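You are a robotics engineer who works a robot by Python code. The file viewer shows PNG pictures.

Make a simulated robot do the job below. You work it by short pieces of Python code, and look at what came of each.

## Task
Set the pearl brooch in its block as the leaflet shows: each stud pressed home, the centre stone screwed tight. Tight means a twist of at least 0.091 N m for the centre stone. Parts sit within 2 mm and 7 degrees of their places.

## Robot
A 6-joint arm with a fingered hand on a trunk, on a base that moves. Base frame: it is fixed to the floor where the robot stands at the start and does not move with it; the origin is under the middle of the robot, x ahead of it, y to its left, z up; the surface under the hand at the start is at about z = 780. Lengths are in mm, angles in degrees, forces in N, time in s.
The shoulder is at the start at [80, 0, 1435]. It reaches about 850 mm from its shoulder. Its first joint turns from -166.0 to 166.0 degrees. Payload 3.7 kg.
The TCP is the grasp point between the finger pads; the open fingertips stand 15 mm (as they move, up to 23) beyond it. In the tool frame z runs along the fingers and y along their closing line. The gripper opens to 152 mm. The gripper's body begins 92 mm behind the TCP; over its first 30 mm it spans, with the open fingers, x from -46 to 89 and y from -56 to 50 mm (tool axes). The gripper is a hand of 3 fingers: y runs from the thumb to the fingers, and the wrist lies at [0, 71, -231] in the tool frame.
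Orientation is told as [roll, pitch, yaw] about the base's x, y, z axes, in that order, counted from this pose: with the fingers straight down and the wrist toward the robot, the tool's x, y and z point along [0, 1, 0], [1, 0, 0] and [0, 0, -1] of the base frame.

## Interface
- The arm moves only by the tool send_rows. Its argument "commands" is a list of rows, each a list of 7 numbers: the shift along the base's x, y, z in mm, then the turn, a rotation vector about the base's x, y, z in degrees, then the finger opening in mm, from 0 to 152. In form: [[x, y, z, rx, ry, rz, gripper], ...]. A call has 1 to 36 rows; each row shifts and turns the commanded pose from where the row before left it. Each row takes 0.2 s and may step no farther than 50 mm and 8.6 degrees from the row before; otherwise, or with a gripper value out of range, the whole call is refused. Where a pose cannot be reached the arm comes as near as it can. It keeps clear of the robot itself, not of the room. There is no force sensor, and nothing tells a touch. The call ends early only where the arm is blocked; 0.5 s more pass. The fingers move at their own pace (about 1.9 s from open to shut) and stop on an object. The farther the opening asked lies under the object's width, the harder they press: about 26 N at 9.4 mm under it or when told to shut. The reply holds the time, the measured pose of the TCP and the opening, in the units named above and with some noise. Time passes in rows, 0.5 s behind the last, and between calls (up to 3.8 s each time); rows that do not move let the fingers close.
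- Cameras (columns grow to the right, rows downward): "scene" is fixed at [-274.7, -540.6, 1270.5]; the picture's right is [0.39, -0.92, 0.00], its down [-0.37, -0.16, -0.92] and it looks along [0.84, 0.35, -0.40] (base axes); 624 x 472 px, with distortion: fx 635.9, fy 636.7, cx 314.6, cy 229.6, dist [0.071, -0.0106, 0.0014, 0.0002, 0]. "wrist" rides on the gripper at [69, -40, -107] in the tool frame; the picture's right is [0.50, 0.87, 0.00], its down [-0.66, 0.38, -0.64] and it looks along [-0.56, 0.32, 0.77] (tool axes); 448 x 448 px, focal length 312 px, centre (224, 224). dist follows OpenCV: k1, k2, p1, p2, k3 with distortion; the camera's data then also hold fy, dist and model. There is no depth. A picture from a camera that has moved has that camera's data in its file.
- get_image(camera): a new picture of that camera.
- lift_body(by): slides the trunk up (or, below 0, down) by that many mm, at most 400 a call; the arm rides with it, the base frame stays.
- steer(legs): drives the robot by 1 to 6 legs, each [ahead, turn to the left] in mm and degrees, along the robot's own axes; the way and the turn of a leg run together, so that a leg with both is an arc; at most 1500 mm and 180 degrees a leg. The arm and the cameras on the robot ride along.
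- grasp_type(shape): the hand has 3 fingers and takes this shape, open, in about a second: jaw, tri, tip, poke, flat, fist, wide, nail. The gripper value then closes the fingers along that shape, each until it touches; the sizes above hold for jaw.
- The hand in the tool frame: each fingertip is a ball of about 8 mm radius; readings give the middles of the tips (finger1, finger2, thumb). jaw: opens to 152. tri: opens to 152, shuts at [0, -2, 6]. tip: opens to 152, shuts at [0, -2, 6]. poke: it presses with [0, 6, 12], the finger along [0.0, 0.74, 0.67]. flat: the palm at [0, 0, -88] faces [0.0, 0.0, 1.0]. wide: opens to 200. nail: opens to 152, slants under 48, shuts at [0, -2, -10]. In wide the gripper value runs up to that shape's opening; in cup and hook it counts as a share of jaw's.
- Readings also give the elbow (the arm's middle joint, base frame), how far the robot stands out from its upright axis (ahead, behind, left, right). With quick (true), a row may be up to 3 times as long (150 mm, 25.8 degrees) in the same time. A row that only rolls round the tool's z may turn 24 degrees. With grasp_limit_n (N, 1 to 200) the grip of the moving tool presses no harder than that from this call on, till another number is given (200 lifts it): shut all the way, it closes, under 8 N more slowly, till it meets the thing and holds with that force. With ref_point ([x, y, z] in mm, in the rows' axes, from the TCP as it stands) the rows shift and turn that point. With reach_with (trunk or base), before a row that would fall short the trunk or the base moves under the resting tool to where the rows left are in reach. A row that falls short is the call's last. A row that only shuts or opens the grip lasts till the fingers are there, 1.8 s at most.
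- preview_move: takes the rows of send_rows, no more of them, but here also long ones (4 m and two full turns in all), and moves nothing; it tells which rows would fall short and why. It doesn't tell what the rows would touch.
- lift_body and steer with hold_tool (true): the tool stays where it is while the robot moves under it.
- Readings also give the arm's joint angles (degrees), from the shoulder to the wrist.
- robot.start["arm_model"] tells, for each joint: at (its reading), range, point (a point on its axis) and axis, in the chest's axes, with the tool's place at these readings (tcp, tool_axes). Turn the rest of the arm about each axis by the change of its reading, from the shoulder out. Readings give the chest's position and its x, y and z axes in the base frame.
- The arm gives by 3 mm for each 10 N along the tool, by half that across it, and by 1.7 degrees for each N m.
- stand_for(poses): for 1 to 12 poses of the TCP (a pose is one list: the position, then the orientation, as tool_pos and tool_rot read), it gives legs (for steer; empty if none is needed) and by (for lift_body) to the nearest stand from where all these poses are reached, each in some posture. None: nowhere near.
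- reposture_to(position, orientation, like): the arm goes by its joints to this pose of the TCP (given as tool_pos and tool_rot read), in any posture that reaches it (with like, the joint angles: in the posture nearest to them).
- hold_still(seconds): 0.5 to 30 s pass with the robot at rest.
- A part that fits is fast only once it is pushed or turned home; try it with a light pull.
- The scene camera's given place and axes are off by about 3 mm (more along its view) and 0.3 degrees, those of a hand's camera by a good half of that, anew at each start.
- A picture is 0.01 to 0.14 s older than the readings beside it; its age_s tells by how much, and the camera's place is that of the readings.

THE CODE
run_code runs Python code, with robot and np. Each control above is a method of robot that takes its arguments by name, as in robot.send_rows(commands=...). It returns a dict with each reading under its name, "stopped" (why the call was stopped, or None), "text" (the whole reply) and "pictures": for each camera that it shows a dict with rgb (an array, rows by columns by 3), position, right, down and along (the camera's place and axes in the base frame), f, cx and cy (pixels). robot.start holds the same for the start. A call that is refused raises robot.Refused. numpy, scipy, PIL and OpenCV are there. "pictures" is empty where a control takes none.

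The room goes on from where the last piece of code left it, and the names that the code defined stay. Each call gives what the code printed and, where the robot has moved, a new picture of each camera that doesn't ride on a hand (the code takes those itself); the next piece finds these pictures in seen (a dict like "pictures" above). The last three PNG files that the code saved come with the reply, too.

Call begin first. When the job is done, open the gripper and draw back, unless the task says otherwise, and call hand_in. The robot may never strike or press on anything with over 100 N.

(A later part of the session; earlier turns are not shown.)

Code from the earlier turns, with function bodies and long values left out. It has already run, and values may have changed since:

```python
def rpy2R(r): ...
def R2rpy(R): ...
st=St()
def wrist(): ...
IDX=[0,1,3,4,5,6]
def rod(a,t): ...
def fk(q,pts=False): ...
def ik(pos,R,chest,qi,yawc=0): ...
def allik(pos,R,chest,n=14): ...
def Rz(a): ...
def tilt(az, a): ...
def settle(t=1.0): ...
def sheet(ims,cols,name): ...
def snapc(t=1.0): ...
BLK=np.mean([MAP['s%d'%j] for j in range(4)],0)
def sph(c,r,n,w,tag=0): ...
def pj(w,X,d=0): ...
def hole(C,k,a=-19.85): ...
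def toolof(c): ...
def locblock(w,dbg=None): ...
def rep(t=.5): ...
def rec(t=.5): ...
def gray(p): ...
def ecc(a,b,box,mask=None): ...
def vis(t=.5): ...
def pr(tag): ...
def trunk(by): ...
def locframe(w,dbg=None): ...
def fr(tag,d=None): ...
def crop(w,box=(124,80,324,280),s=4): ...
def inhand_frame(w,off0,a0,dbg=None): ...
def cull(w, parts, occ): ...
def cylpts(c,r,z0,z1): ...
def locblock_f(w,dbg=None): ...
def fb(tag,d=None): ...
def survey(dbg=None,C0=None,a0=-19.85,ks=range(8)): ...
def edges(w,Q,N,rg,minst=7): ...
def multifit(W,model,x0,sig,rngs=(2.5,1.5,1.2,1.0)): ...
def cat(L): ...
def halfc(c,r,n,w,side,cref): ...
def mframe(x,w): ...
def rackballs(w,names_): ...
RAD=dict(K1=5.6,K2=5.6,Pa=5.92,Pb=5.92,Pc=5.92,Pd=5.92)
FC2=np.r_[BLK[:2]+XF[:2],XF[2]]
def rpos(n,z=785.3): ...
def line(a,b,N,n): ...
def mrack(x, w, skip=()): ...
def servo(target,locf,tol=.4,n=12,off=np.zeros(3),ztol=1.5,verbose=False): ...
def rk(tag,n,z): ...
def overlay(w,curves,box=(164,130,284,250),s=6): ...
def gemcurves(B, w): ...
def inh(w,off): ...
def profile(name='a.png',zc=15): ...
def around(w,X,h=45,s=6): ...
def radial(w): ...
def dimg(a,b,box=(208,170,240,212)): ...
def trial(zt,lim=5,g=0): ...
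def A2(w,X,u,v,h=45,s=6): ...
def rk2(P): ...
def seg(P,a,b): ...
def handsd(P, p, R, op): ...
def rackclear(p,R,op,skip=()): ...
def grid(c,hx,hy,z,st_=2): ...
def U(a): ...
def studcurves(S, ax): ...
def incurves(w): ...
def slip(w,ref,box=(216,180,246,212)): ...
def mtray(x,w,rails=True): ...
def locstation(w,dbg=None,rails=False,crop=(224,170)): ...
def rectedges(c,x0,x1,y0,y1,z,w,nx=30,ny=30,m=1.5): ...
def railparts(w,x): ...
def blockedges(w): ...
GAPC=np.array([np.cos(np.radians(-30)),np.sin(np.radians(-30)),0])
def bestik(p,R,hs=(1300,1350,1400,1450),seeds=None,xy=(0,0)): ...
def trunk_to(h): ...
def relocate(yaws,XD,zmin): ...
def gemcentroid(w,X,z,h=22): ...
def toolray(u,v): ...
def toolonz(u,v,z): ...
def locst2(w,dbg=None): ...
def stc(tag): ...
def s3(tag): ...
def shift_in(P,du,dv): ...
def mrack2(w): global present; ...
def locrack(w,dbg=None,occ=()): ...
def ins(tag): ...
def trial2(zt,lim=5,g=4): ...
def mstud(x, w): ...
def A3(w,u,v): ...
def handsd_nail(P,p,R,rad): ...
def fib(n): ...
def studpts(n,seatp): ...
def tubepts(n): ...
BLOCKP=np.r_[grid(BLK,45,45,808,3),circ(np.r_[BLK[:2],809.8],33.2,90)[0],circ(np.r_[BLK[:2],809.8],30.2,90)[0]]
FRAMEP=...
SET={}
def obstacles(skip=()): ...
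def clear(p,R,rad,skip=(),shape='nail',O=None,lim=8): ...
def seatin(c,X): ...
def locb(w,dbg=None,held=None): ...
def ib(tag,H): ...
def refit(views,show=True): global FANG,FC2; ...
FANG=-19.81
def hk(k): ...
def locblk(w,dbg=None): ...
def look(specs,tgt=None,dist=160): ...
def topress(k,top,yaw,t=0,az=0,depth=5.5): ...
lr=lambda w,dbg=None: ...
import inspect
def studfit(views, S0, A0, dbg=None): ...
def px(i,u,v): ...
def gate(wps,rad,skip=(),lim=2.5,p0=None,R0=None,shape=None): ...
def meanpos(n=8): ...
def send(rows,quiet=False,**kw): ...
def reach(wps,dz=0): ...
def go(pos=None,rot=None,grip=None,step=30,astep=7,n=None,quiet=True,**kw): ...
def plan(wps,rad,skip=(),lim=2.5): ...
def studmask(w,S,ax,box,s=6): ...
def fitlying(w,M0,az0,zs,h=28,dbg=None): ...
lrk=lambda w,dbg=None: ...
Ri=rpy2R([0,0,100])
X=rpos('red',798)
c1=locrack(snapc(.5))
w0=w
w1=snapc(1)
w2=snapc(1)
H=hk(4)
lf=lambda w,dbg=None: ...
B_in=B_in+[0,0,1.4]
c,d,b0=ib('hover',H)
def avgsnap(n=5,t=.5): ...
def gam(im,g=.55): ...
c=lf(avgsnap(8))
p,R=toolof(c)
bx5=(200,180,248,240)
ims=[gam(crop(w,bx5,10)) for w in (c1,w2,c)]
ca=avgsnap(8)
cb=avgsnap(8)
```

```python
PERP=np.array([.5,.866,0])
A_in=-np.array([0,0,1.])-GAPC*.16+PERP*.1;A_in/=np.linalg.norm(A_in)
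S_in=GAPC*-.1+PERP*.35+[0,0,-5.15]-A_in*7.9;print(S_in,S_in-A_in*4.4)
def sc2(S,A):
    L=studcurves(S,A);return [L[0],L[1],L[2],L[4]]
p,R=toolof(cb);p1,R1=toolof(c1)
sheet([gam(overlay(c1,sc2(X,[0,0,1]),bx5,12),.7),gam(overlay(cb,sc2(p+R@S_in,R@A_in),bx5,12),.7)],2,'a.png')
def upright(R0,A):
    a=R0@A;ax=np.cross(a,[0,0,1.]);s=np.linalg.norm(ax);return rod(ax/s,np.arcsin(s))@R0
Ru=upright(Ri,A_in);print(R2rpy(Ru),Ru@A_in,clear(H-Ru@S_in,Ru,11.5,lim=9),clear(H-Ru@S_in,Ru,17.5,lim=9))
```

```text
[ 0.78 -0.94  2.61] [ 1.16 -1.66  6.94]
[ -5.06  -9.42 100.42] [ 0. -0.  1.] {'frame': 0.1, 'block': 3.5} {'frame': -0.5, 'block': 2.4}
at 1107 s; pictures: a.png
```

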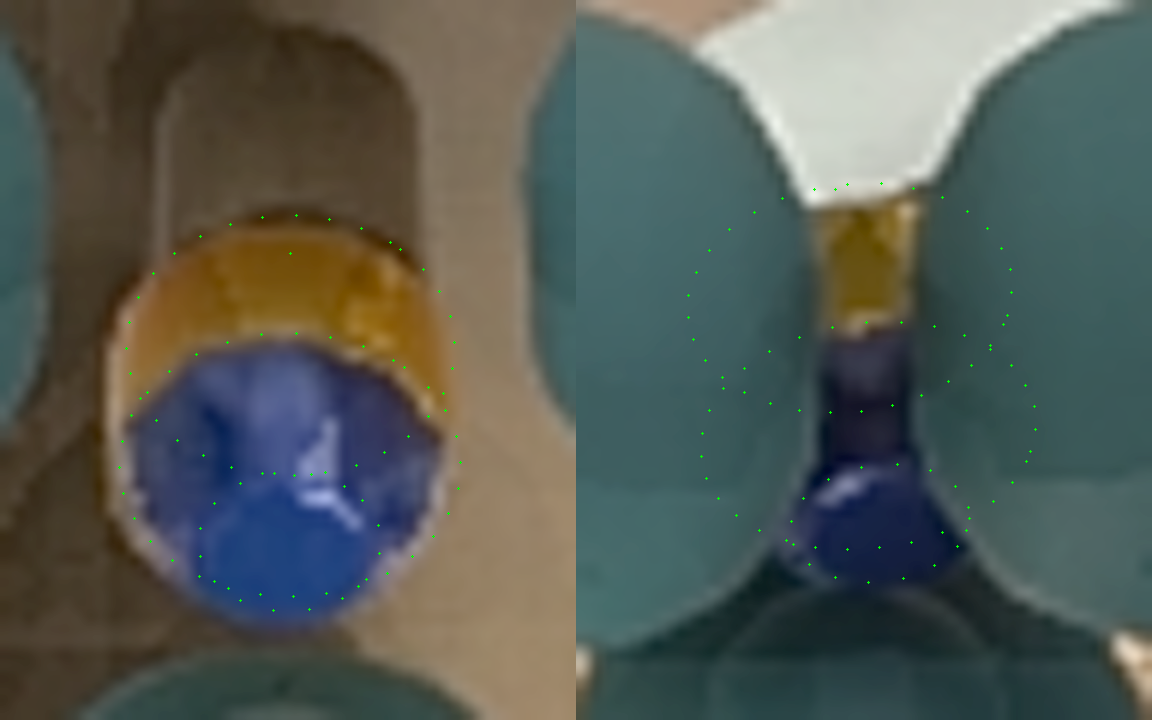

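```python
def upright(R0,A,f=1.):
    a=R0@A;ax=np.cross(a,[0,0,1.]);s=np.linalg.norm(ax);return rod(ax/s,f*np.arcsin(s))@R0
for f_ in (.5,.65):
  for y in (96,100,104):
    Ru=upright(rpy2R([0,0,y]),A_in,f_);print(f_,y,clear(H-Ru@S_in,Ru,11.5,lim=9),clear(H-Ru@S_in,Ru,17.5,lim=9))
Ru=upright(Ri,A_in,.62);TIP=S_in-A_in*3.8;B_in=S_in.copy()
p,R=toolof(lf(snapc(.5)));tip=p+R@TIP
go(st.pos+(H-tip)*[1,1,0]+R@TIP-Ru@TIP,Ru,astep=1.5)
c=avgsnap(6);ims=[gam(overlay(c,sc2(*(lambda p,R:(p+R@S_in,R@A_in))(*toolof(c))),bx5,10),.7)]
trunk(-80);c=lf(snapc(.5));p,R=toolof(c);print(p+R@TIP-H)
trunk(-(p+R@TIP-H)[2]+5)
c,e=servo(H+[0,0,4.5],lf,off=TIP,tol=.3,n=14,ztol=1.3,verbose=True)
def inov(c,box=bx5,s=10,extra=[]):
    p,R=toolof(c);return gam(overlay(c,sc2(p+R@S_in,R@A_in)+extra,box,s),.6)
c=lf(avgsnap(6));ims.append(inov(c));sheet(ims,2,'a.png');print(radial(c))
```

```text
0.5 96 {'frame': 2.1, 'block': 5.9} {'frame': 2.4, 'block': 5.6}
0.5 100 {'frame': 2.5, 'block': 6.1} {'frame': 2.2, 'block': 5.4}
0.5 104 {'frame': 1.6, 'block': 6.4} {'frame': 2.0, 'block': 5.6}
0.65 96 {'frame': 2.0, 'block': 5.1} {'frame': 1.6, 'block': 4.7}
0.65 100 {'frame': 1.8, 'block': 5.3} {'frame': 1.3, 'block': 4.5}
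0.65 104 {'frame': 1.6, 'block': 5.6} {'frame': 1.2, 'block': 4.7}
[ 0.1   1.   21.47]
servo 11 err [-0.06 -0.32 -0.65] n 261 med 0.19 sd [0.06 0.05 0.07] [[-0.1, -0.8, -0.4], [-0.6, 0.2, 0.1], [0.9, -0.3, -0.2], [0.8, -0.3, -0.1], [-0.5, 0.3, 0.9], [-0.6, 0.4, -0.0], [-0.2, -0.3, -0.1], [0.8, -0.0, 0.2], [-0.5, 0.5, 0.3], [0.7, 0.0, 0.5], [-0.1, -0.3, -0.7]]
[11.54 13.7  10.81]
at 1125 s; pictures: scene, a.png
```

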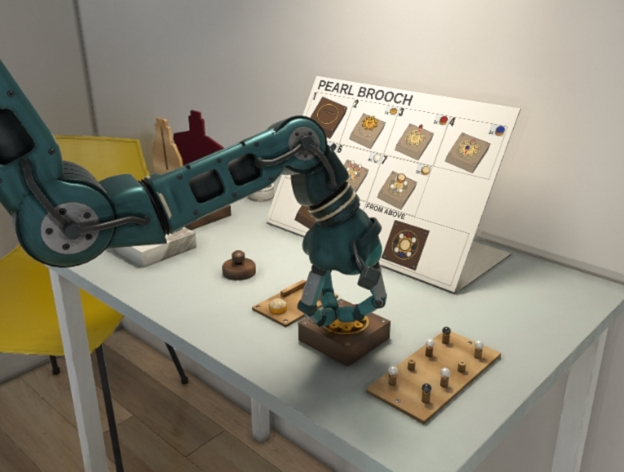

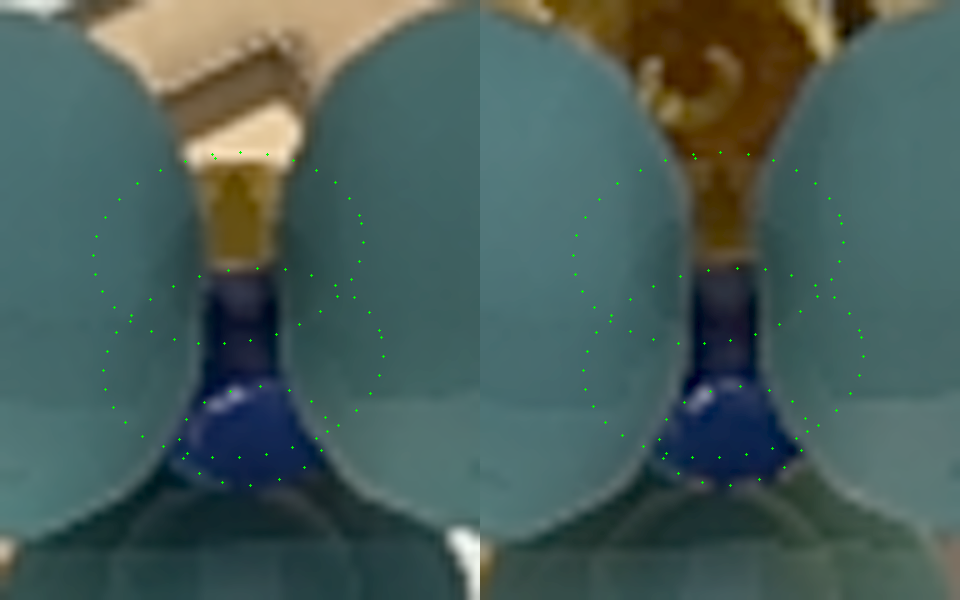

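```python
A_in=-np.array([0,0,1.])-GAPC*.11+PERP*.035;A_in/=np.linalg.norm(A_in)
S_in=GAPC*-.6+PERP*.2+[0,0,-4.0]-A_in*7.9;TIP=S_in-A_in*3.8;B_in=S_in.copy();print(S_in,TIP)
ims=[inov(c)]
c,e=servo(H+[0,0,3.0],lf,off=TIP,tol=.45,n=6,ztol=1.3,verbose=True)
c=lf(avgsnap(6));ims.append(inov(c));sheet(ims,2,'a.png');print(radial(c))
```

```text
[ 0.19 -0.2   3.85] [ 0.48 -0.52  7.62]
servo 3 err [-0.24  0.33 -0.79] n 254 med 0.2 sd [0.05 0.05 0.07] [[-0.5, -1.6, -1.0], [0.9, 0.6, -0.8], [-0.2, 0.3, -0.8]]
[11.54 13.02 10.81]
at 1129 s; pictures: scene, a.png
```

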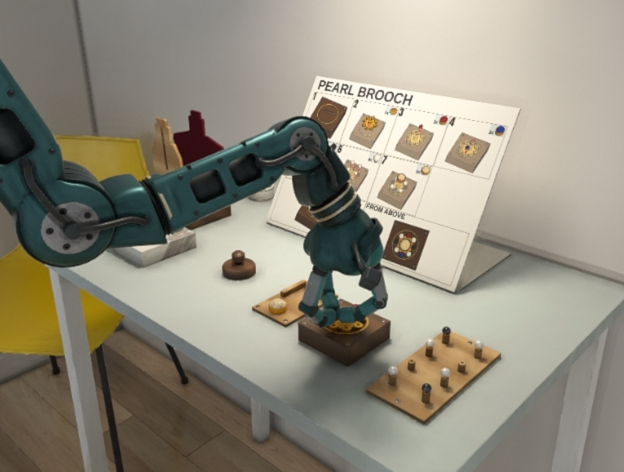

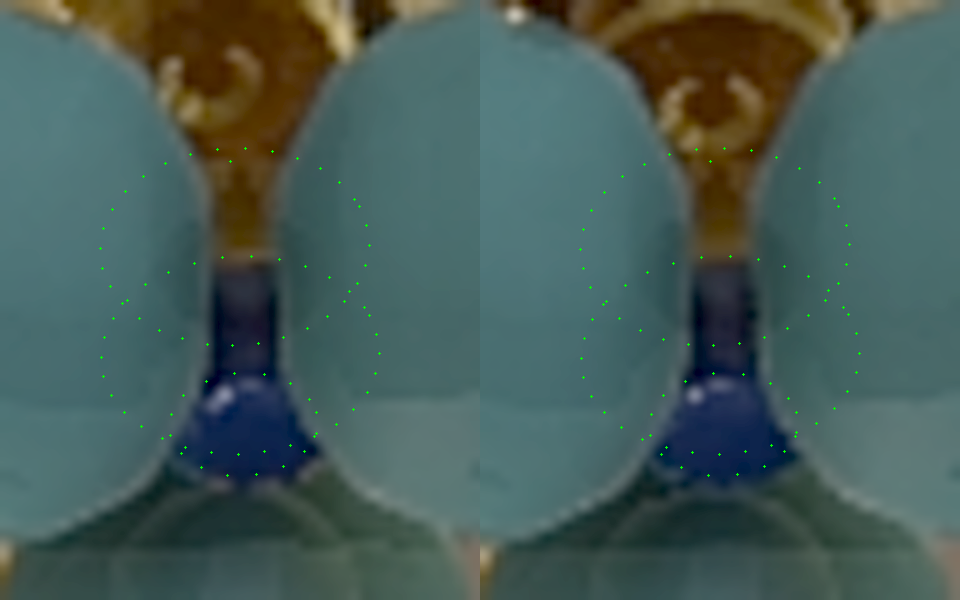

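```python
def ib2(tag,H):
    c=lf(avgsnap(3));p,R=toolof(c);d=p+R@TIP-H;print(tag,'tip-hole',d,'seat z',round((p+R@S_in-H)[2],2),'vis-cmd',p-st.pos,radial(c),c['tips'][:,2],c['n'])
    ims.append(inov(c,bx5,7));return c,d,(p-st.pos)[2]
ims=[];c,d,b0=ib2('hover',H)
for by in [-2.5,-1.2,-1.2,-1.0]:
    trunk(by);c,d,b=ib2(by,H)
    if b-b0>1.0: break
sheet(ims,5,'a.png')
```

```text
hover tip-hole [ 0.16 -0.32  3.76] seat z 7.56 vis-cmd [-0.61  1.06  1.46] [11.54 11.14 10.81] [-10.2 -10.3 -10.5] 252
-2.5 tip-hole [ 0.21 -0.29  1.11] seat z 4.91 vis-cmd [-0.55  1.08  1.31] [11.54 11.14 10.81] [-10.2 -10.3 -10.5] 249
-1.2 tip-hole [ 0.3  -0.41  0.  ] seat z 3.8 vis-cmd [-0.47  0.97  1.4 ] [11.54 11.14 10.81] [-10.2 -10.3 -10.5] 252
-1.2 tip-hole [ 0.19 -0.3  -1.3 ] seat z 2.5 vis-cmd [-0.58  1.08  1.3 ] [11.54 13.02 10.81] [-10.2 -10.9 -10.5] 260
-1.0 tip-hole [-0.39 -0.24 -1.82] seat z 1.97 vis-cmd [-1.15  1.15  1.77] [11.54 13.33 10.7 ] [-10.2 -10.4 -10.6] 258
at 1135 s; pictures: scene, a.png
```

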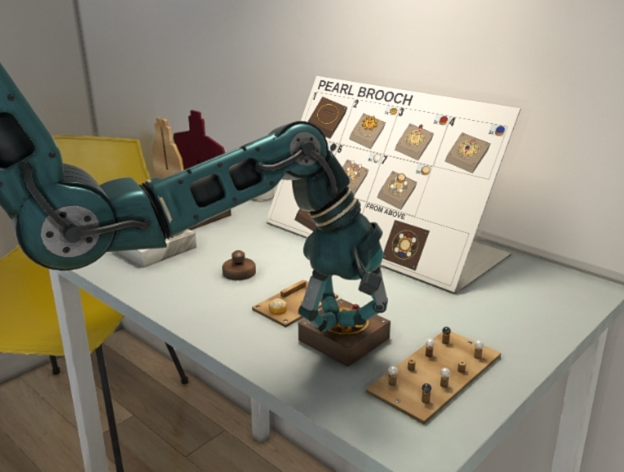

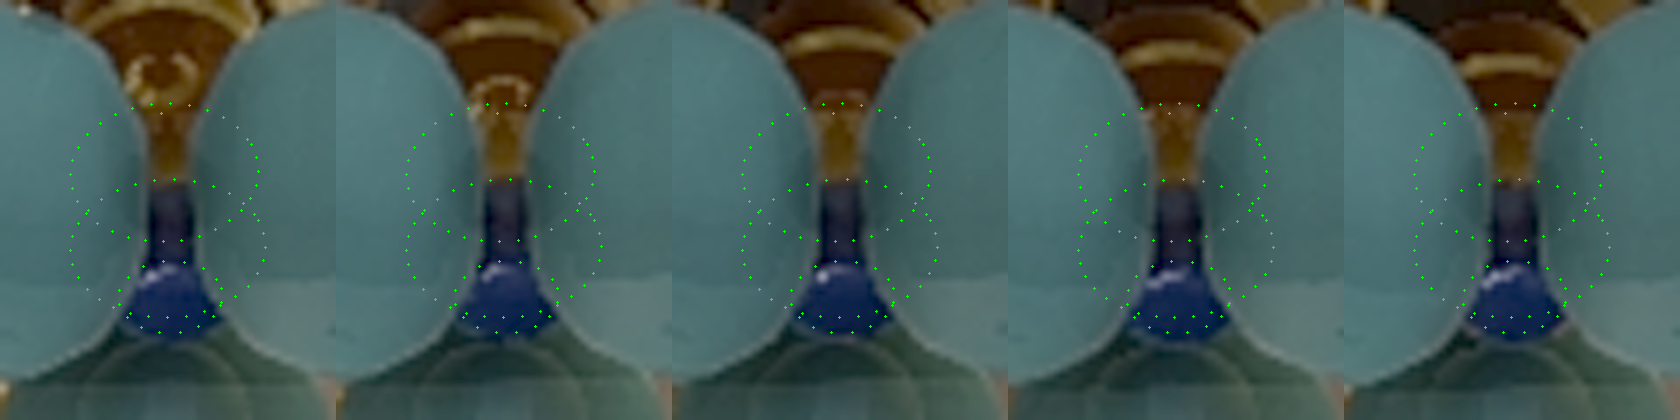

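```python
ims=[]
for by in [-1.2,-1.2,-1.0,-1.0,-1.0]:
    trunk(by);c,d,b=ib2(by,H)
    if b-b0>2.5: break
sheet(ims,5,'a.png')
```

```text
-1.2 tip-hole [-0.14 -0.37 -3.61] seat z 0.19 vis-cmd [-0.92  1.01  1.19] [11.43 13.33 11.34] [-11.3 -10.4 -10. ] 259
-1.2 tip-hole [-0.49 -0.45 -4.24] seat z -0.44 vis-cmd [-1.26  0.92  1.76] [11.15 13.33 11.34] [-10.2 -10.4 -10. ] 258
-1.0 tip-hole [-0.29  0.02 -4.72] seat z -0.92 vis-cmd [-1.06  1.4   2.28] [12.15 13.33 10.7 ] [-10.6 -10.4 -10.8] 262
-1.0 tip-hole [-0.16 -0.07 -5.05] seat z -1.26 vis-cmd [-0.93  1.32  2.95] [12.15 12.61 11.2 ] [-10.6 -11.5 -10.6] 265
-1.0 tip-hole [-0.14 -0.06 -5.17] seat z -1.37 vis-cmd [-0.93  1.35  3.83] [12.15 12.61 11.2 ] [-10.6 -11.5 -10.6] 262
at 1141 s; pictures: scene, a.png
```

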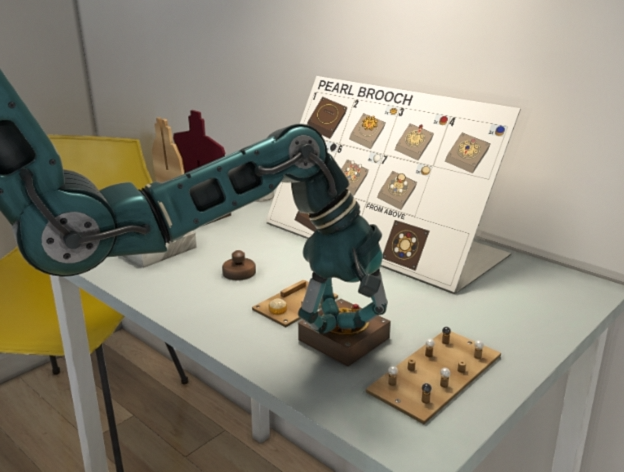

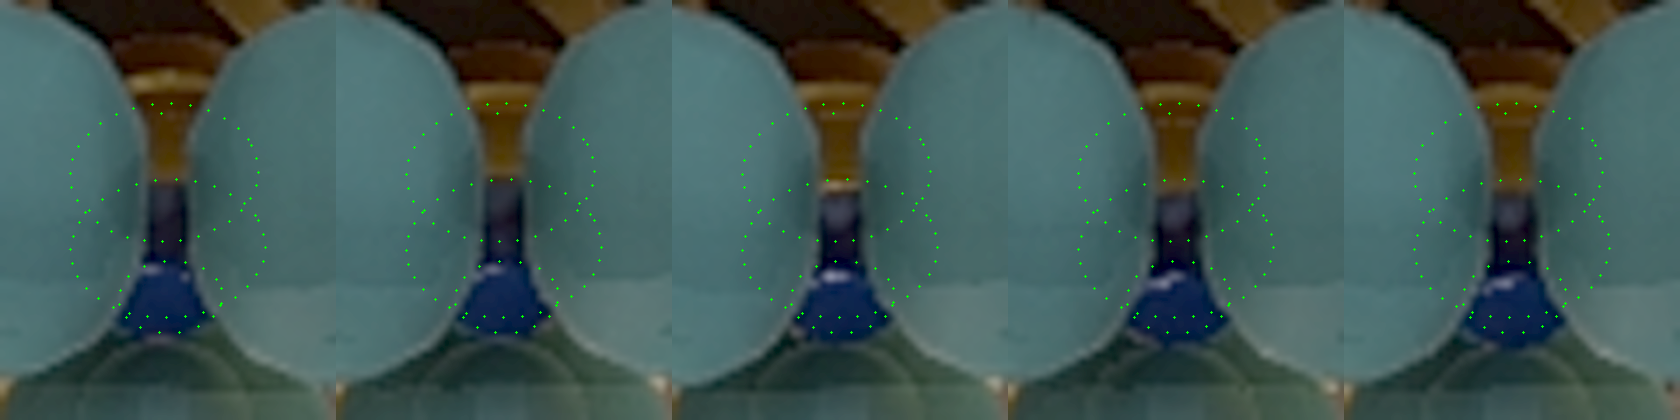

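```python
trunk(2.6);go(grip=18,n=6);c=locb(snapc(.5));print(radial(c))
trunk(25);SET[4]='blue'
V=look([(100,0,0),(45,0,0)],dist=150)
def setcurves(w):
    L=[]
    for k,n in SET.items():
        L+=[sph(hk(k)+[0,0,RAD[n]+.6],RAD[n],30,w)[0]] if n in RAD else gemcurves(hk(k),w)
    return L
def ovb(w,h=75,s=6):
    u,v=np.clip(pj(w,np.r_[BLK[:2],818][None])[0].astype(int),h,448-h);return gam(overlay(w,setcurves(w),(u-h,v-h,u+h,v+h),s),.8)
sheet([ovb(w) for w in V],2,'a.png');refit(V)
```

```text
[16.3  15.74 17.2 ]
frame [  0.25  -0.77 813.55 -19.6 ] [0.05 0.03 0.09 0.07]
at 1153 s; pictures: scene, a.png
```

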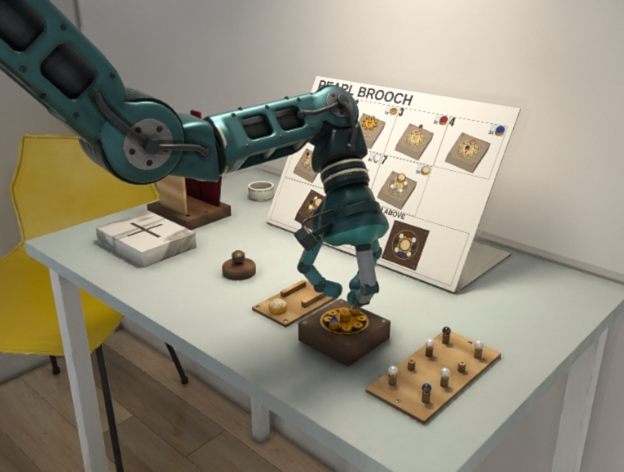

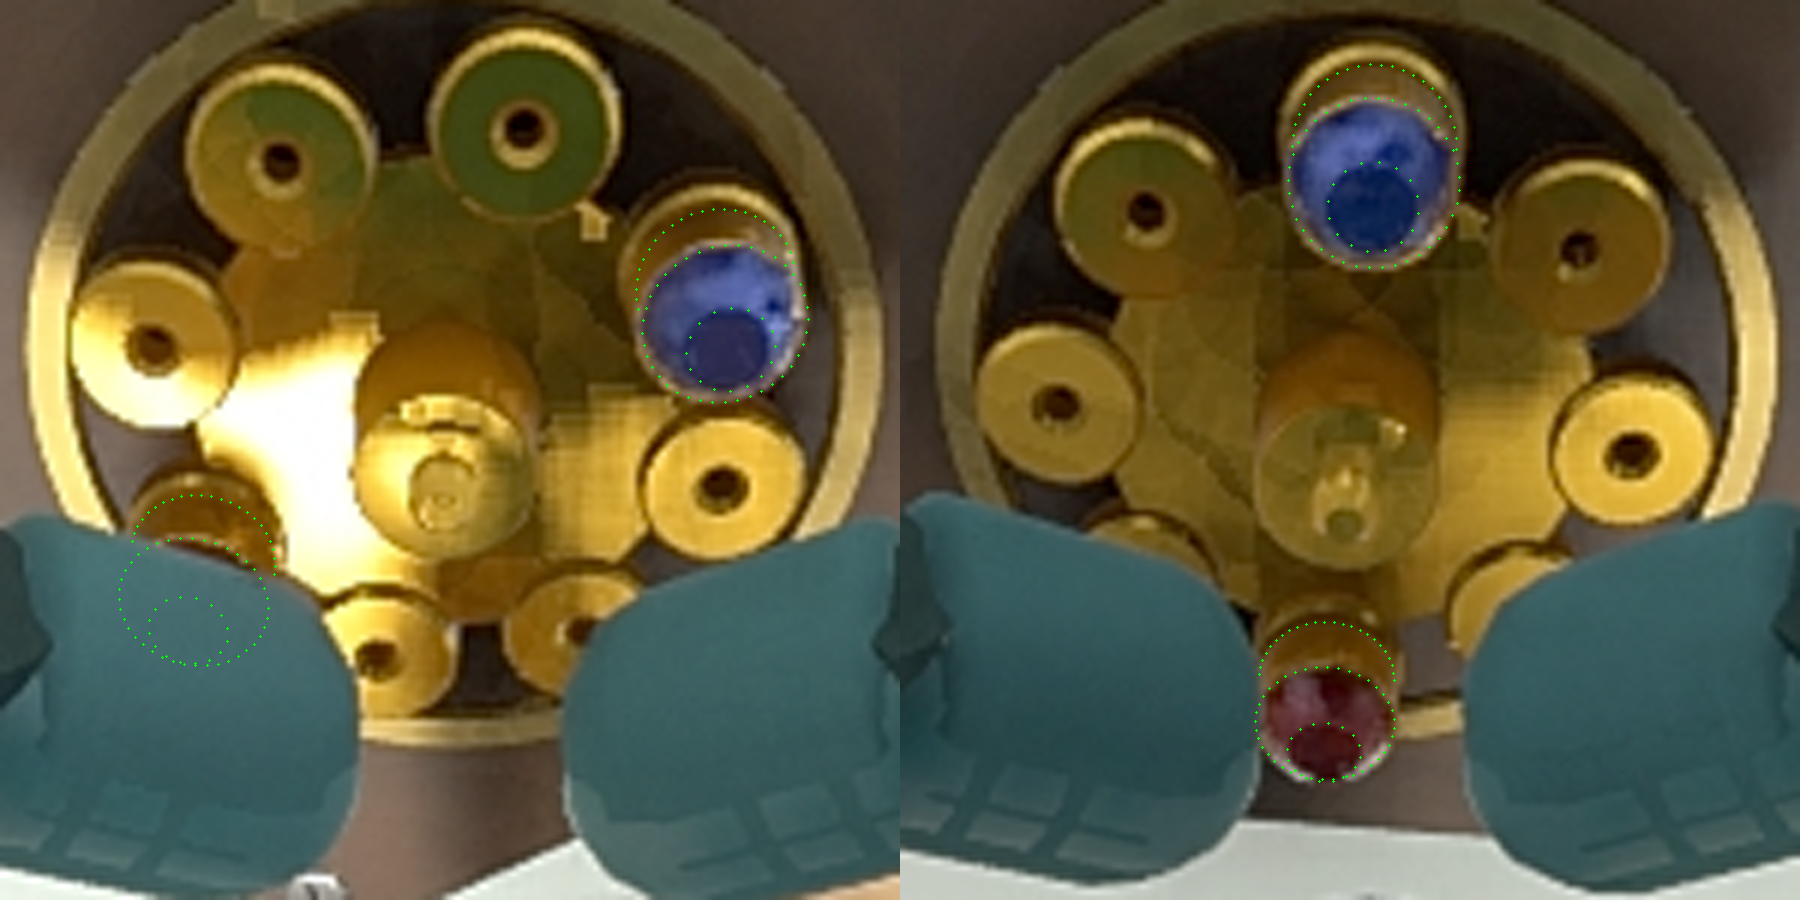

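```python
c=topress(4,11.75,100)
go(st.pos+[0,0,8],grip=30,n=5)
V=look([(70,0,0),(120,25,60)],dist=150)
sheet([ovb(w) for w in V],2,'a.png');refit(V)
```

```text
clear {}
servo 2 err [-0.23  0.55  0.03] n 298 med 0.19 sd [0.05 0.04 0.06] 
[ 0.42 -0.43  0.79] defl 0.0 [-10.1  -9.9  -9.9] [6.69 5.9  6.21]
[ 0.33 -0.38 -0.61] defl 1.1 [-10.1  -9.9 -11. ] [6.69 5.9  6.3 ]
[ 0.43 -0.54 -0.81] defl 2.9 [-11.   -9.9 -11. ] [6.76 5.9  6.3 ]
[ 0.5  -0.59 -1.09] defl 4.62 [-11.  -10.5 -11. ] [6.76 6.71 6.3 ]
frame [  0.19  -0.8  813.44 -19.74] [0.04 0.03 0.05 0.05]
at 1173 s; pictures: scene, a.png
```

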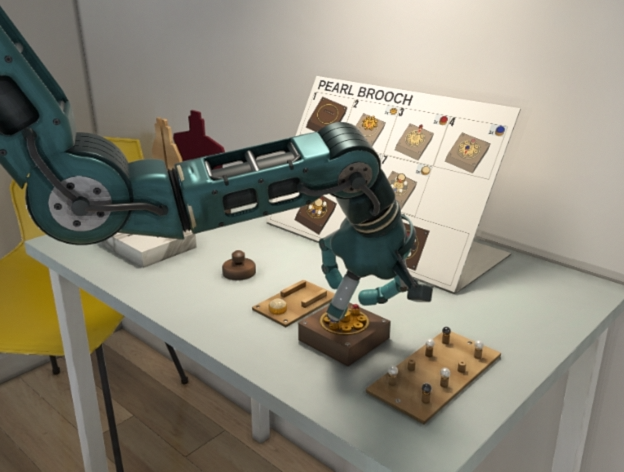

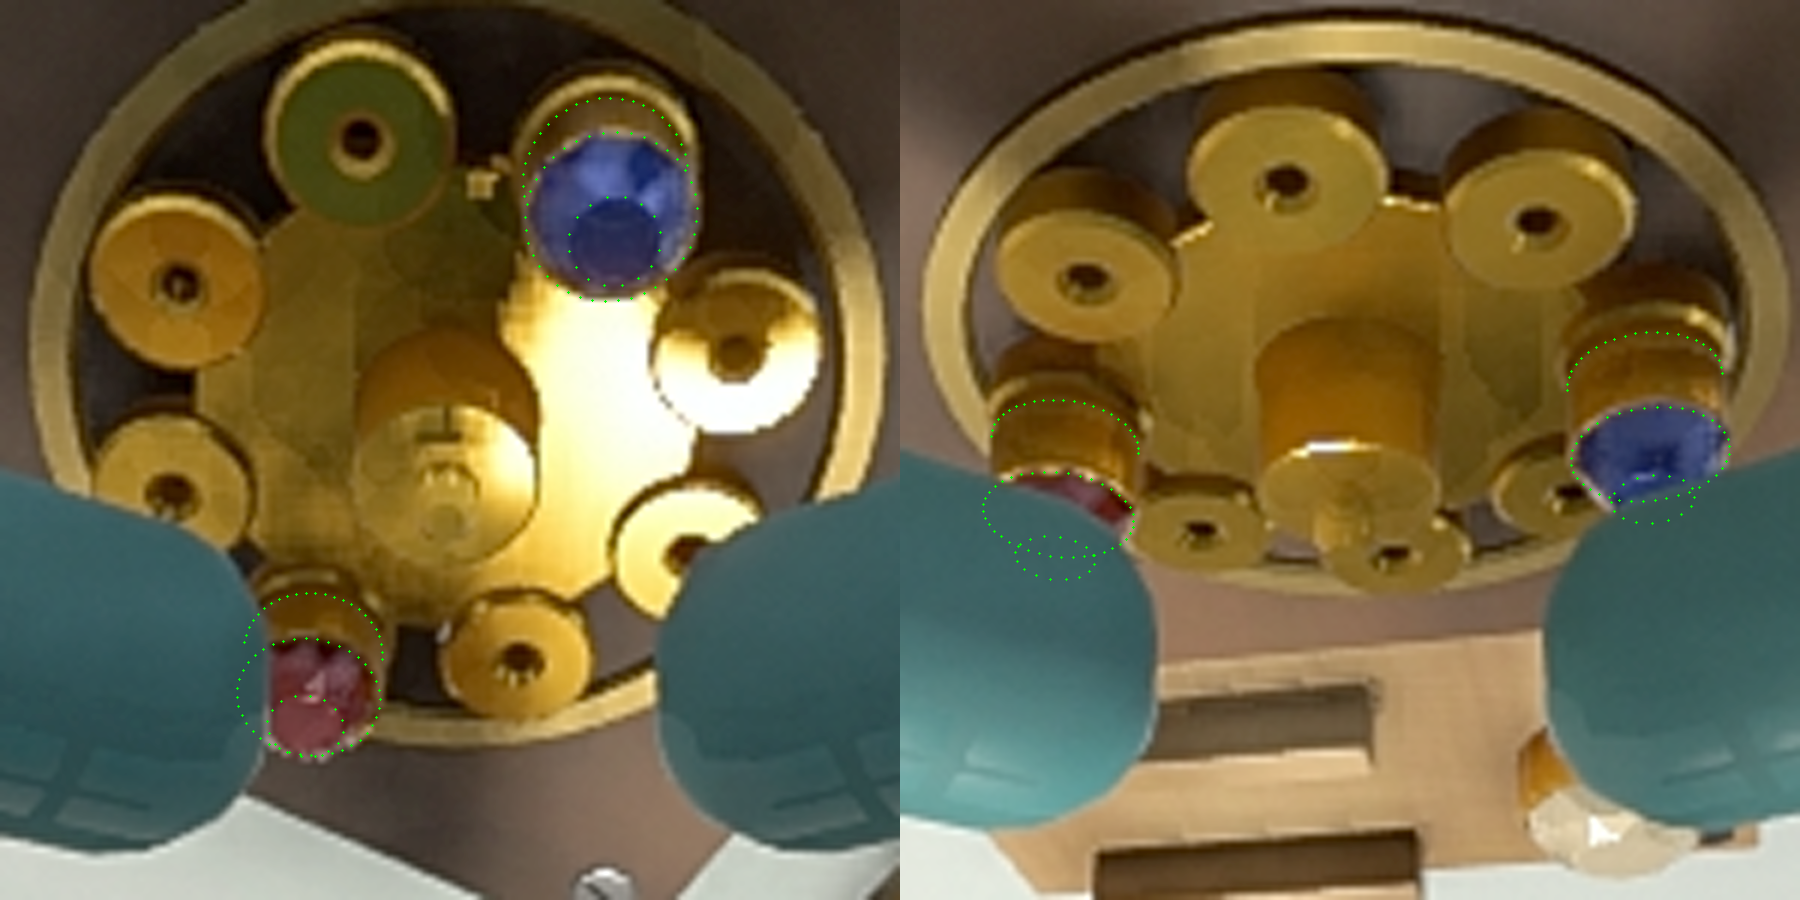

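```python
def obsfor(setd):
    O={'block':BLOCKP,'frame':FRAMEP}
    for k,n in setd.items(): O['set%d'%k]=studpts(n,hole(FC2,k,-19.81))
    return O
def azk(k): return FANG+45*k
def mind(O,p,R,rad,shape='nail'):
    d=clear(p,R,rad,O=O,shape=shape,lim=50);k=min(d,key=d.get);return d[k],k
full={0:'red',4:'blue',2:'K1',6:'K2',1:'Pa',3:'Pb',5:'Pc',7:'Pd'}
for k,setd in ((2,{0:'red',4:'blue'}),(5,{i:n for i,n in full.items() if i!=5})):
    O=obsfor(setd);O={n:P[np.hypot(*(P-hk(k))[:,:2].T)<75] for n,P in O.items()};n=full[k];C=hk(k)+[0,0,RAD[n]+.6]
    print('k',k)
    for zc in (-1.5,-3,-4.5):
        for t in (0,10,15,20,25,30):
            R=tilt(azk(k)+180,t)@rpy2R([0,0,azk(k)+240]);p=C-R@[0,0,zc]
            print(' nail',zc,t,mind(O,p,R,11.3),mind(O,p,R,14.5),mind(O,p+[0,0,2.2],R,11.3))
    for zc in (8,10):
      for dy in (0,60):
        for t in (0,10,20):
            R=tilt(azk(k)+180,t)@rpy2R([0,0,azk(k)+240+dy]);p=C-R@[0,0,zc]
            print(' jaw',zc,dy,t,mind(O,p,R,13.5,'jaw'),mind(O,p,R,16,'jaw'))
```

```text
k 2
 nail -1.5 0 (-6.5, 'frame') (-6.5, 'frame') (-4.3, 'frame')
 nail -1.5 10 (-2.7, 'frame') (-2.7, 'frame') (-0.6, 'frame')
 nail -1.5 15 (-0.8, 'frame') (-0.8, 'frame') (1.3, 'frame')
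 nail -1.5 20 (1.2, 'frame') (1.2, 'frame') (3.2, 'frame')
 nail -1.5 25 (3.1, 'frame') (3.1, 'frame') (5.1, 'frame')
 nail -1.5 30 (3.1, 'frame') (2.5, 'block') (5.0, 'frame')
 nail -3 0 (-8.0, 'frame') (-8.0, 'frame') (-5.8, 'frame')
 nail -3 10 (-4.2, 'frame') (-4.2, 'frame') (-2.1, 'frame')
 nail -3 15 (-2.3, 'frame') (-2.3, 'frame') (-0.2, 'frame')
 nail -3 20 (-0.3, 'frame') (-0.3, 'frame') (1.7, 'frame')
 nail -3 25 (1.6, 'frame') (1.6, 'frame') (3.6, 'frame')
 nail -3 30 (1.6, 'frame') (1.2, 'block') (3.5, 'frame')
 nail -4.5 0 (-8.9, 'frame') (-8.6, 'frame') (-7.3, 'frame')
 nail -4.5 10 (-5.7, 'frame') (-5.7, 'frame') (-3.6, 'frame')
 nail -4.5 15 (-3.8, 'frame') (-3.8, 'frame') (-1.7, 'frame')
 nail -4.5 20 (-1.8, 'frame') (-1.8, 'frame') (0.2, 'frame')
 nail -4.5 25 (0.1, 'frame') (0.1, 'frame') (2.1, 'frame')
 nail -4.5 30 (0.2, 'frame') (-0.1, 'block') (2.3, 'frame')
 jaw 8 0 0 (-9.1, 'frame') (-7.6, 'frame')
 jaw 8 0 10 (-9.0, 'frame') (-9.6, 'frame')
 jaw 8 0 20 (-8.0, 'frame') (-7.7, 'frame')
 jaw 8 60 0 (-5.3, 'frame') (-5.3, 'frame')
 jaw 8 60 10 (-3.9, 'frame') (-4.0, 'frame')
 jaw 8 60 20 (-4.9, 'block') (-5.5, 'block')
 jaw 10 0 0 (-9.4, 'frame') (-8.6, 'frame')
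 jaw 10 0 10 (-8.7, 'frame') (-9.1, 'frame')
 jaw 10 0 20 (-6.7, 'frame') (-6.2, 'frame')
 jaw 10 60 0 (-3.3, 'frame') (-4.5, 'set0')
 jaw 10 60 10 (-2.0, 'frame') (-2.4, 'set0')
 jaw 10 60 20 (-3.4, 'block') (-4.0, 'block')
k 5
 nail -1.5 0 (-6.2, 'frame') (-6.2, 'frame') (-4.0, 'frame')
 nail -1.5 10 (-2.4, 'frame') (-2.4, 'frame') (-0.2, 'frame')
 nail -1.5 15 (-0.5, 'frame') (-0.5, 'frame') (1.4, 'set6')
 nail -1.5 20 (0.4, 'set4') (1.1, 'set4') (1.5, 'set6')
 nail -1.5 25 (0.5, 'set4') (1.3, 'set4') (1.6, 'set6')
 nail -1.5 30 (0.6, 'set4') (1.4, 'set4') (1.7, 'set6')
 nail -3 0 (-7.7, 'frame') (-7.7, 'frame') (-5.5, 'frame')
 nail -3 10 (-3.9, 'frame') (-3.9, 'frame') (-1.7, 'frame')
 nail -3 15 (-2.0, 'frame') (-2.0, 'frame') (0.2, 'frame')
 nail -3 20 (-0.4, 'set4') (-0.0, 'frame') (0.4, 'set4')
 nail -3 25 (-0.2, 'set4') (0.6, 'set4') (0.5, 'set4')
 nail -3 30 (-0.1, 'set4') (0.7, 'set4') (0.5, 'set4')
 nail -4.5 0 (-9.2, 'frame') (-8.4, 'frame') (-7.0, 'frame')
 nail -4.5 10 (-5.4, 'frame') (-5.4, 'frame') (-3.2, 'frame')
 nail -4.5 15 (-3.5, 'frame') (-3.5, 'frame') (-1.3, 'frame')
 nail -4.5 20 (-1.5, 'frame') (-1.5, 'frame') (-0.7, 'set4')
 nail -4.5 25 (-0.8, 'set4') (0.0, 'set4') (-0.8, 'set4')
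 nail -4.5 30 (-0.7, 'set4') (-0.1, 'set4') (-0.8, 'set4')
 jaw 8 0 0 (-9.4, 'frame') (-7.8, 'frame')
 jaw 8 0 10 (-9.3, 'frame') (-9.6, 'frame')
 jaw 8 0 20 (-7.8, 'frame') (-7.5, 'frame')
 jaw 8 60 0 (-7.8, 'set4') (-9.0, 'set6')
 jaw 8 60 10 (-8.4, 'set6') (-9.2, 'set4')
 jaw 8 60 20 (-9.1, 'set6') (-9.5, 'set6')
 jaw 10 0 0 (-9.1, 'frame') (-8.8, 'frame')
 jaw 10 0 10 (-8.5, 'frame') (-8.8, 'frame')
 jaw 10 0 20 (-6.4, 'frame') (-6.0, 'frame')
 jaw 10 60 0 (-8.7, 'set6') (-9.4, 'set4')
 jaw 10 60 10 (-9.5, 'set6') (-9.7, 'set6')
 jaw 10 60 20 (-9.7, 'set4') (-9.3, 'set6')
at 1173 s; pictures: none, as the robot has not moved
```

```python
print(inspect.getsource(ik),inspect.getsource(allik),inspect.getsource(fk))
T_=24
def Rk_(psi,t=T_,fin=-60): return tilt(psi+fin,t)@rpy2R([0,0,psi])
for k in (2,6,1,3,5,7):
    psi=(azk(k)+240)%360;R=Rk_(psi);p=hk(k)+[0,0,6.3]-R@[0,0,-3]
    print('k',k,'psi',round(psi))
    for h in (1250,1350):
        print('  ',h,[np.round(q[IDX]).astype(int).tolist() for q in allik(p,R,[0,0,h],14)])
```

```text
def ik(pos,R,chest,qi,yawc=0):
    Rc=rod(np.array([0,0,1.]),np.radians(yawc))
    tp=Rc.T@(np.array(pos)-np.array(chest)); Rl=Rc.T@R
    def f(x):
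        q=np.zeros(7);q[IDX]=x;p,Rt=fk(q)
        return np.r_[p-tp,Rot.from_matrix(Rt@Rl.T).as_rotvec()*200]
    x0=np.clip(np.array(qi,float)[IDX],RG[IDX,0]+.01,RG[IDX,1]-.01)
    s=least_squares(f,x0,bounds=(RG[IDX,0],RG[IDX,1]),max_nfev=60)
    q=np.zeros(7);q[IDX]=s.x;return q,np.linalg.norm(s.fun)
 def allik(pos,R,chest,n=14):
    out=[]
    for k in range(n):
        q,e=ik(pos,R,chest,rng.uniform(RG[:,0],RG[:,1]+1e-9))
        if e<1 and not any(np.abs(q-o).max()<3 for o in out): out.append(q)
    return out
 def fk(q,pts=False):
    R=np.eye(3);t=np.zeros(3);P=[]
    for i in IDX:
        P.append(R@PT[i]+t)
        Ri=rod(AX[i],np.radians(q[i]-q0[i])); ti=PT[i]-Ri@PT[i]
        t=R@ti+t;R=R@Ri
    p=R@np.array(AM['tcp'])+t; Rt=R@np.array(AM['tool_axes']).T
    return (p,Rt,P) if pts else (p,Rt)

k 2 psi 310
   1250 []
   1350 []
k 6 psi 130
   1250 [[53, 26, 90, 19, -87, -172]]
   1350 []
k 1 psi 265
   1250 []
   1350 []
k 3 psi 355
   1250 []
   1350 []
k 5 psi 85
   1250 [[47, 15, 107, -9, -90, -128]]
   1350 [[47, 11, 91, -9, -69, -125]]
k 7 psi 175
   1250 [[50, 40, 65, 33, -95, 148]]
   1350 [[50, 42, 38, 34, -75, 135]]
at 1173 s; pictures: none, as the robot has not moved
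```

```python
for k in (2,6,1,3,7):
  for fin,nm in ((-60,'f2'),(180,'th'),(60,'f1')):
    psi=(azk(k)+180-fin)%360;R=Rk_(psi,T_,fin);p=hk(k)+[0,0,6.3]-R@[0,0,-3]
    out=[]
    for h in (1130,1200,1280,1360,1440):
        s=allik(p,R,[0,0,h],7)
        if s: out.append((h,[np.round(q[IDX]).astype(int).tolist() for q in s]))
    print('k',k,nm,'psi',round(psi),out)
```

```text
k 2 f2 psi 310 []
k 2 th psi 70 [(1200, [[16, 25, 93, -68, -105, -114]]), (1280, [[16, 22, 80, -65, -99, -100]]), (1360, [[16, 23, 61, -64, -91, -83]])]
k 2 f1 psi 190 [(1130, [[31, 28, 117, 5, -112, 135]]), (1200, [[31, 20, 112, 5, -99, 134]]), (1280, [[31, 14, 102, 5, -83, 133]]), (1360, [[31, 12, 88, 6, -66, 131]]), (1440, [[31, 14, 67, 7, -48, 129]])]
k 6 f2 psi 130 [(1130, [[53, 36, 101, 20, -107, -165]]), (1200, [[53, 29, 96, 19, -96, -169]]), (1440, [[53, 29, 43, -154, 46, -10], [53, 29, 43, 26, -46, 170], [-127, -66, 43, -74, -19, 82]])]
k 6 th psi 250 [(1280, [[58, 57, 13, 50, -112, 53], [-122, -66, 8, -133, -103, 43]])]
k 6 f1 psi 10 []
k 1 f2 psi 265 []
k 1 th psi 25 []
k 1 f1 psi 145 [(1130, [[26, 37, 99, -22, -107, 169]]), (1440, [[-154, -64, 37, 90, -21, -94], [26, 32, 37, 150, 46, 18]])]
k 3 f2 psi 355 [(1360, [[27, 20, 76, -30, -114, -23]]), (1440, [[27, 23, 53, -27, -97, -13]])]
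k 3 th psi 115 [(1130, [[25, 14, 130, -35, -87, -158]]), (1200, [[25, 6, 122, -37, -74, -148]]), (1280, [[25, 1, 110, -41, -61, -136]]), (1360, [[25, 0, 93, -50, -49, -121], [25, 0, 93, 130, 49, 59]]), (1440, [[25, 3, 72, -67, -39, -98], [25, 3, 72, 113, 39, 82]])]
k 3 f1 psi 235 [(1200, [[43, 18, 116, 34, -115, 94]]), (1280, [[43, 11, 106, 31, -101, 85]]), (1360, [[43, 9, 92, 31, -86, 76]])]
k 7 f2 psi 175 [(1130, [[50, 47, 78, 36, -112, 160]]), (1200, [[50, 42, 72, 34, -103, 153]]), (1280, [[50, 39, 59, 33, -90, 145]]), (1360, [[50, 44, 32, 35, -71, 132]])]
k 7 th psi 295 []
k 7 f1 psi 55 [(1280, [[38, 54, 30, -30, -100, -101]])]
at 1173 s; pictures: none, as the robot has not moved
```

```python
ZC=-3.2
def ballc(n): return rpos(n,798)+[0,0,RAD[n]+.6]
def picksearch(n,fin,psis,t=T_,h=1250,rad=17,seed=None):
    O=obstacles();C=ballc(n);O={k:P[np.hypot(*(P-C)[:,:2].T)<130] for k,P in O.items()};O={k:P for k,P in O.items() if len(P)}
    own={'own':studpts(n,rpos(n,798))};oth={k:P for k,P in O.items() if k!=n}
    for psi in psis:
        R=Rk_(psi,t,fin);p=C-R@[0,0,ZC]
        a=min(mind(oth,p,R,rad),mind(oth,p,R,11.5));b=min(mind(own,p+[0,0,z],R,rad) for z in (0,2,4,6,9))
        q,e=ik(p,R,[0,0,h],seed or [50,30,0,80,0,-90,-40-psi])
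        print(n,psi,a,b[0],np.round(q[IDX]).astype(int).tolist(),round(e,1))
picksearch('K2',-60,range(50,131,10));picksearch('K1',-60,range(50,131,10))
O=obsfor(SET)
for psi in (118,122,126,130):
  for dl in (0,):
    R=Rk_(psi);p=hk(6)+[0,0,6.2]-R@[0,0,ZC];print(psi,mind(O,p,R,11.3),mind(O,p,R,15),[(h,np.round(ik(p,R,[0,0,h],[53,29,0,96,19,-96,-165])[0][IDX]).astype(int).tolist()) for h in (1200,1250)])
```

```text
K2 50 (8.8, 'plate') 4.0 [60, 21, 94, -20, -88, -107] 0.0
K2 60 (8.8, 'plate') 4.0 [62, 22, 94, -14, -85, -117] 0.0
K2 70 (8.8, 'plate') 4.1 [64, 23, 92, -8, -82, -127] 0.0
K2 80 (8.8, 'plate') 4.0 [65, 24, 90, -2, -80, -138] 0.0
K2 90 (8.8, 'plate') 4.0 [67, 26, 87, 5, -79, -149] 0.0
K2 100 (8.9, 'plate') 4.0 [68, 28, 83, 11, -79, -159] 0.0
K2 110 (8.8, 'plate') 4.0 [68, 30, 79, 17, -80, -170] 0.0
K2 120 (8.8, 'plate') 4.0 [67, 32, 78, 17, -82, -172] 24.2
K2 130 (6.0, 'Pc') 4.0 [65, 32, 78, 16, -84, -172] 55.3
K1 50 (3.3, 'Pa') 4.0 [46, 34, 71, -26, -84, -91] 0.0
K1 60 (-3.1, 'Pa') 4.0 [48, 34, 72, -22, -80, -102] 0.0
K1 70 (-8.4, 'Pa') 4.1 [50, 35, 71, -16, -76, -112] 0.0
K1 80 (-8.3, 'Pa') 4.0 [51, 36, 69, -10, -72, -124] 0.0
K1 90 (-9.3, 'Pb') 4.0 [53, 37, 66, -3, -70, -135] 0.0
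K1 100 (-9.5, 'Pb') 4.0 [54, 39, 62, 3, -68, -147] 0.0
K1 110 (-7.1, 'Pb') 4.0 [55, 42, 56, 10, -66, -159] 0.0
K1 120 (-0.4, 'Pb') 4.0 [56, 46, 49, 16, -65, -171] 0.0
K1 130 (5.8, 'Pb') 4.0 [54, 45, 52, 15, -68, -172] 28.1
118 (0.9, 'frame') (0.9, 'frame') [(1200, [52, 27, 100, 12, -95, -158]), (1250, [52, 23, 95, 12, -86, -160])]
122 (1.0, 'frame') (1.0, 'frame') [(1200, [52, 28, 99, 14, -95, -162]), (1250, [52, 24, 93, 14, -86, -164])]
126 (1.1, 'frame') (1.1, 'frame') [(1200, [53, 28, 97, 16, -96, -165]), (1250, [53, 25, 92, 16, -87, -168])]
130 (1.1, 'frame') (1.1, 'frame') [(1200, [53, 29, 96, 19, -96, -169]), (1250, [53, 26, 90, 18, -87, -172])]
at 1173 s; pictures: none, as the robot has not moved
```

```python
def ballcurves(w,C,A,n):
    A=np.array(A,float);u=np.cross(A,[.3,.2,.1]);u/=np.linalg.norm(u);v=np.cross(A,u);a=np.arange(0,6.28,.4)[:,None]
    ring=lambda h,r:C+A*h+r*(np.cos(a)*u+np.sin(a)*v);s=-(RAD[n]+.6)
    return [sph(C,RAD[n],36,w)[0],ring(s,3.5),ring(s-3.6,1.2)[::2],(C+A*(s-4.4))[None]]
bx6=(194,168,254,243)
def hov(c,box=bx6,s=8,extra=[],g=.65):
    p,R=toolof(c);return gam(overlay(c,ballcurves(c,p+R@C_in,R@A_in,NAME)+extra,box,s),g)
def approach(n,R,h,op=18):
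    global NAME,C0,OFFB
    NAME=n;C0=ballc(n);OFFB=np.array([0,0,ZC]);p=C0-R@OFFB
    up=max(st.pos[2],868);go(np.r_[st.pos[:2],up])
    go(np.r_[p[:2],868],R,grip=op,step=25);trunk_to(h+(868-p[2]));st.R=R
    plan([(p+[0,0,45],R),(p,R)],op/2+8,lim=2)
    go(p+[0,0,45],R);trunk(-28)
    c,e=servo(C0+[0,0,15],locrack,off=OFFB,tol=.3,n=16,ztol=2.5)
    return c,e
print(st.last['chest position'],st.pos)
Rp=Rk_(95)
c,e=approach('K2',Rp,1240)
ims=[gam(overlay(c,ballcurves(c,C0,[0,0,1],NAME),(194,140,254,215),8),.65)]
if np.hypot(*e[:2])<.45:
    trunk(-(15-e[2]));c1=locrack(avgsnap(4));print(seatin(c1,C0),radial(c1));ims.append(gam(overlay(c1,ballcurves(c1,C0,[0,0,1],NAME),bx6,8),.65))
sheet(ims,2,'a.png')
```

```text
[1.0, -0.3, 1375.0] [ 426.32 -286.35  844.73]
trunk [-0.5, -0.9, 1310.0] tool moved [ 0.3 -0.3 -0.3] None [67.5, 27.4, 0.0, 85.2, 8.4, -79.7, -154.1] [151.1, -174.9, 1021.0]
gate {'K2': 4.0, 'plate': 8.8}
servo 11 err [ 0.24  0.14 -0.63] n 263 med 0.29 sd [0.11 0.07 0.09] 
[ 0.31 -0.32 -3.5 ] [17.43 15.9  16.6 ]
at 1191 s; pictures: scene, a.png
```

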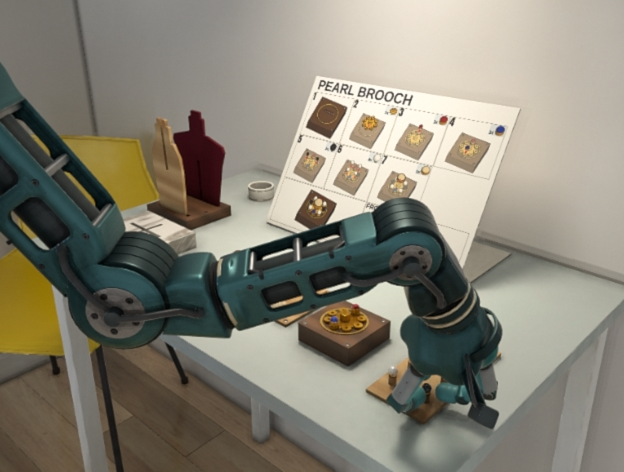

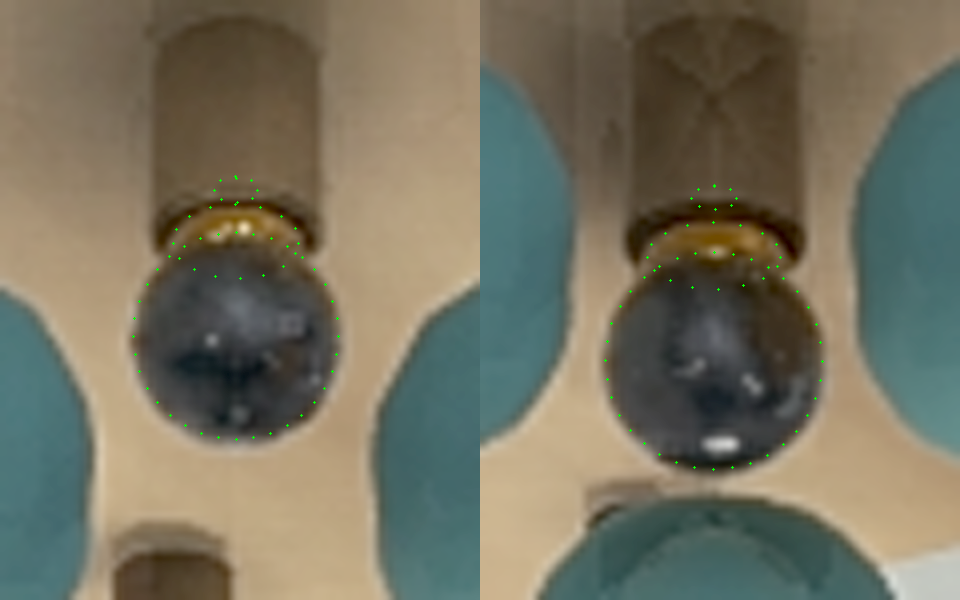

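```python
def closeon(g=3,lim=5):
    global C_in,A_in
    go(grip=g,grasp_limit_n=lim);settle(1);c2=locrack(avgsnap(4));p,R=toolof(c2);C_in=R.T@(C0-p);A_in=R.T@[0,0,1.];print(C_in,c2['op'],radial(c2),c2['tips'][:,2])
    ims=[hov(c2)]
    for by in (2.5,5):
        trunk(by);w=avgsnap(4,1);ims.append(hov(w));print(radial(w),w['tips'][:,2])
    return ims
ims=closeon();sheet(ims,3,'a.png')
```

```text
[ 0.64 -0.49 -3.2 ] 7.5 [11.03 10.79 12.3 ] [-11.5  -9.7 -10.3]
[11.03 10.79 12.3 ] [-11.5  -9.7 -10.3]
[11.03 10.79 12.3 ] [-11.5  -9.7 -10.3]
at 1197 s; pictures: scene, a.png
```

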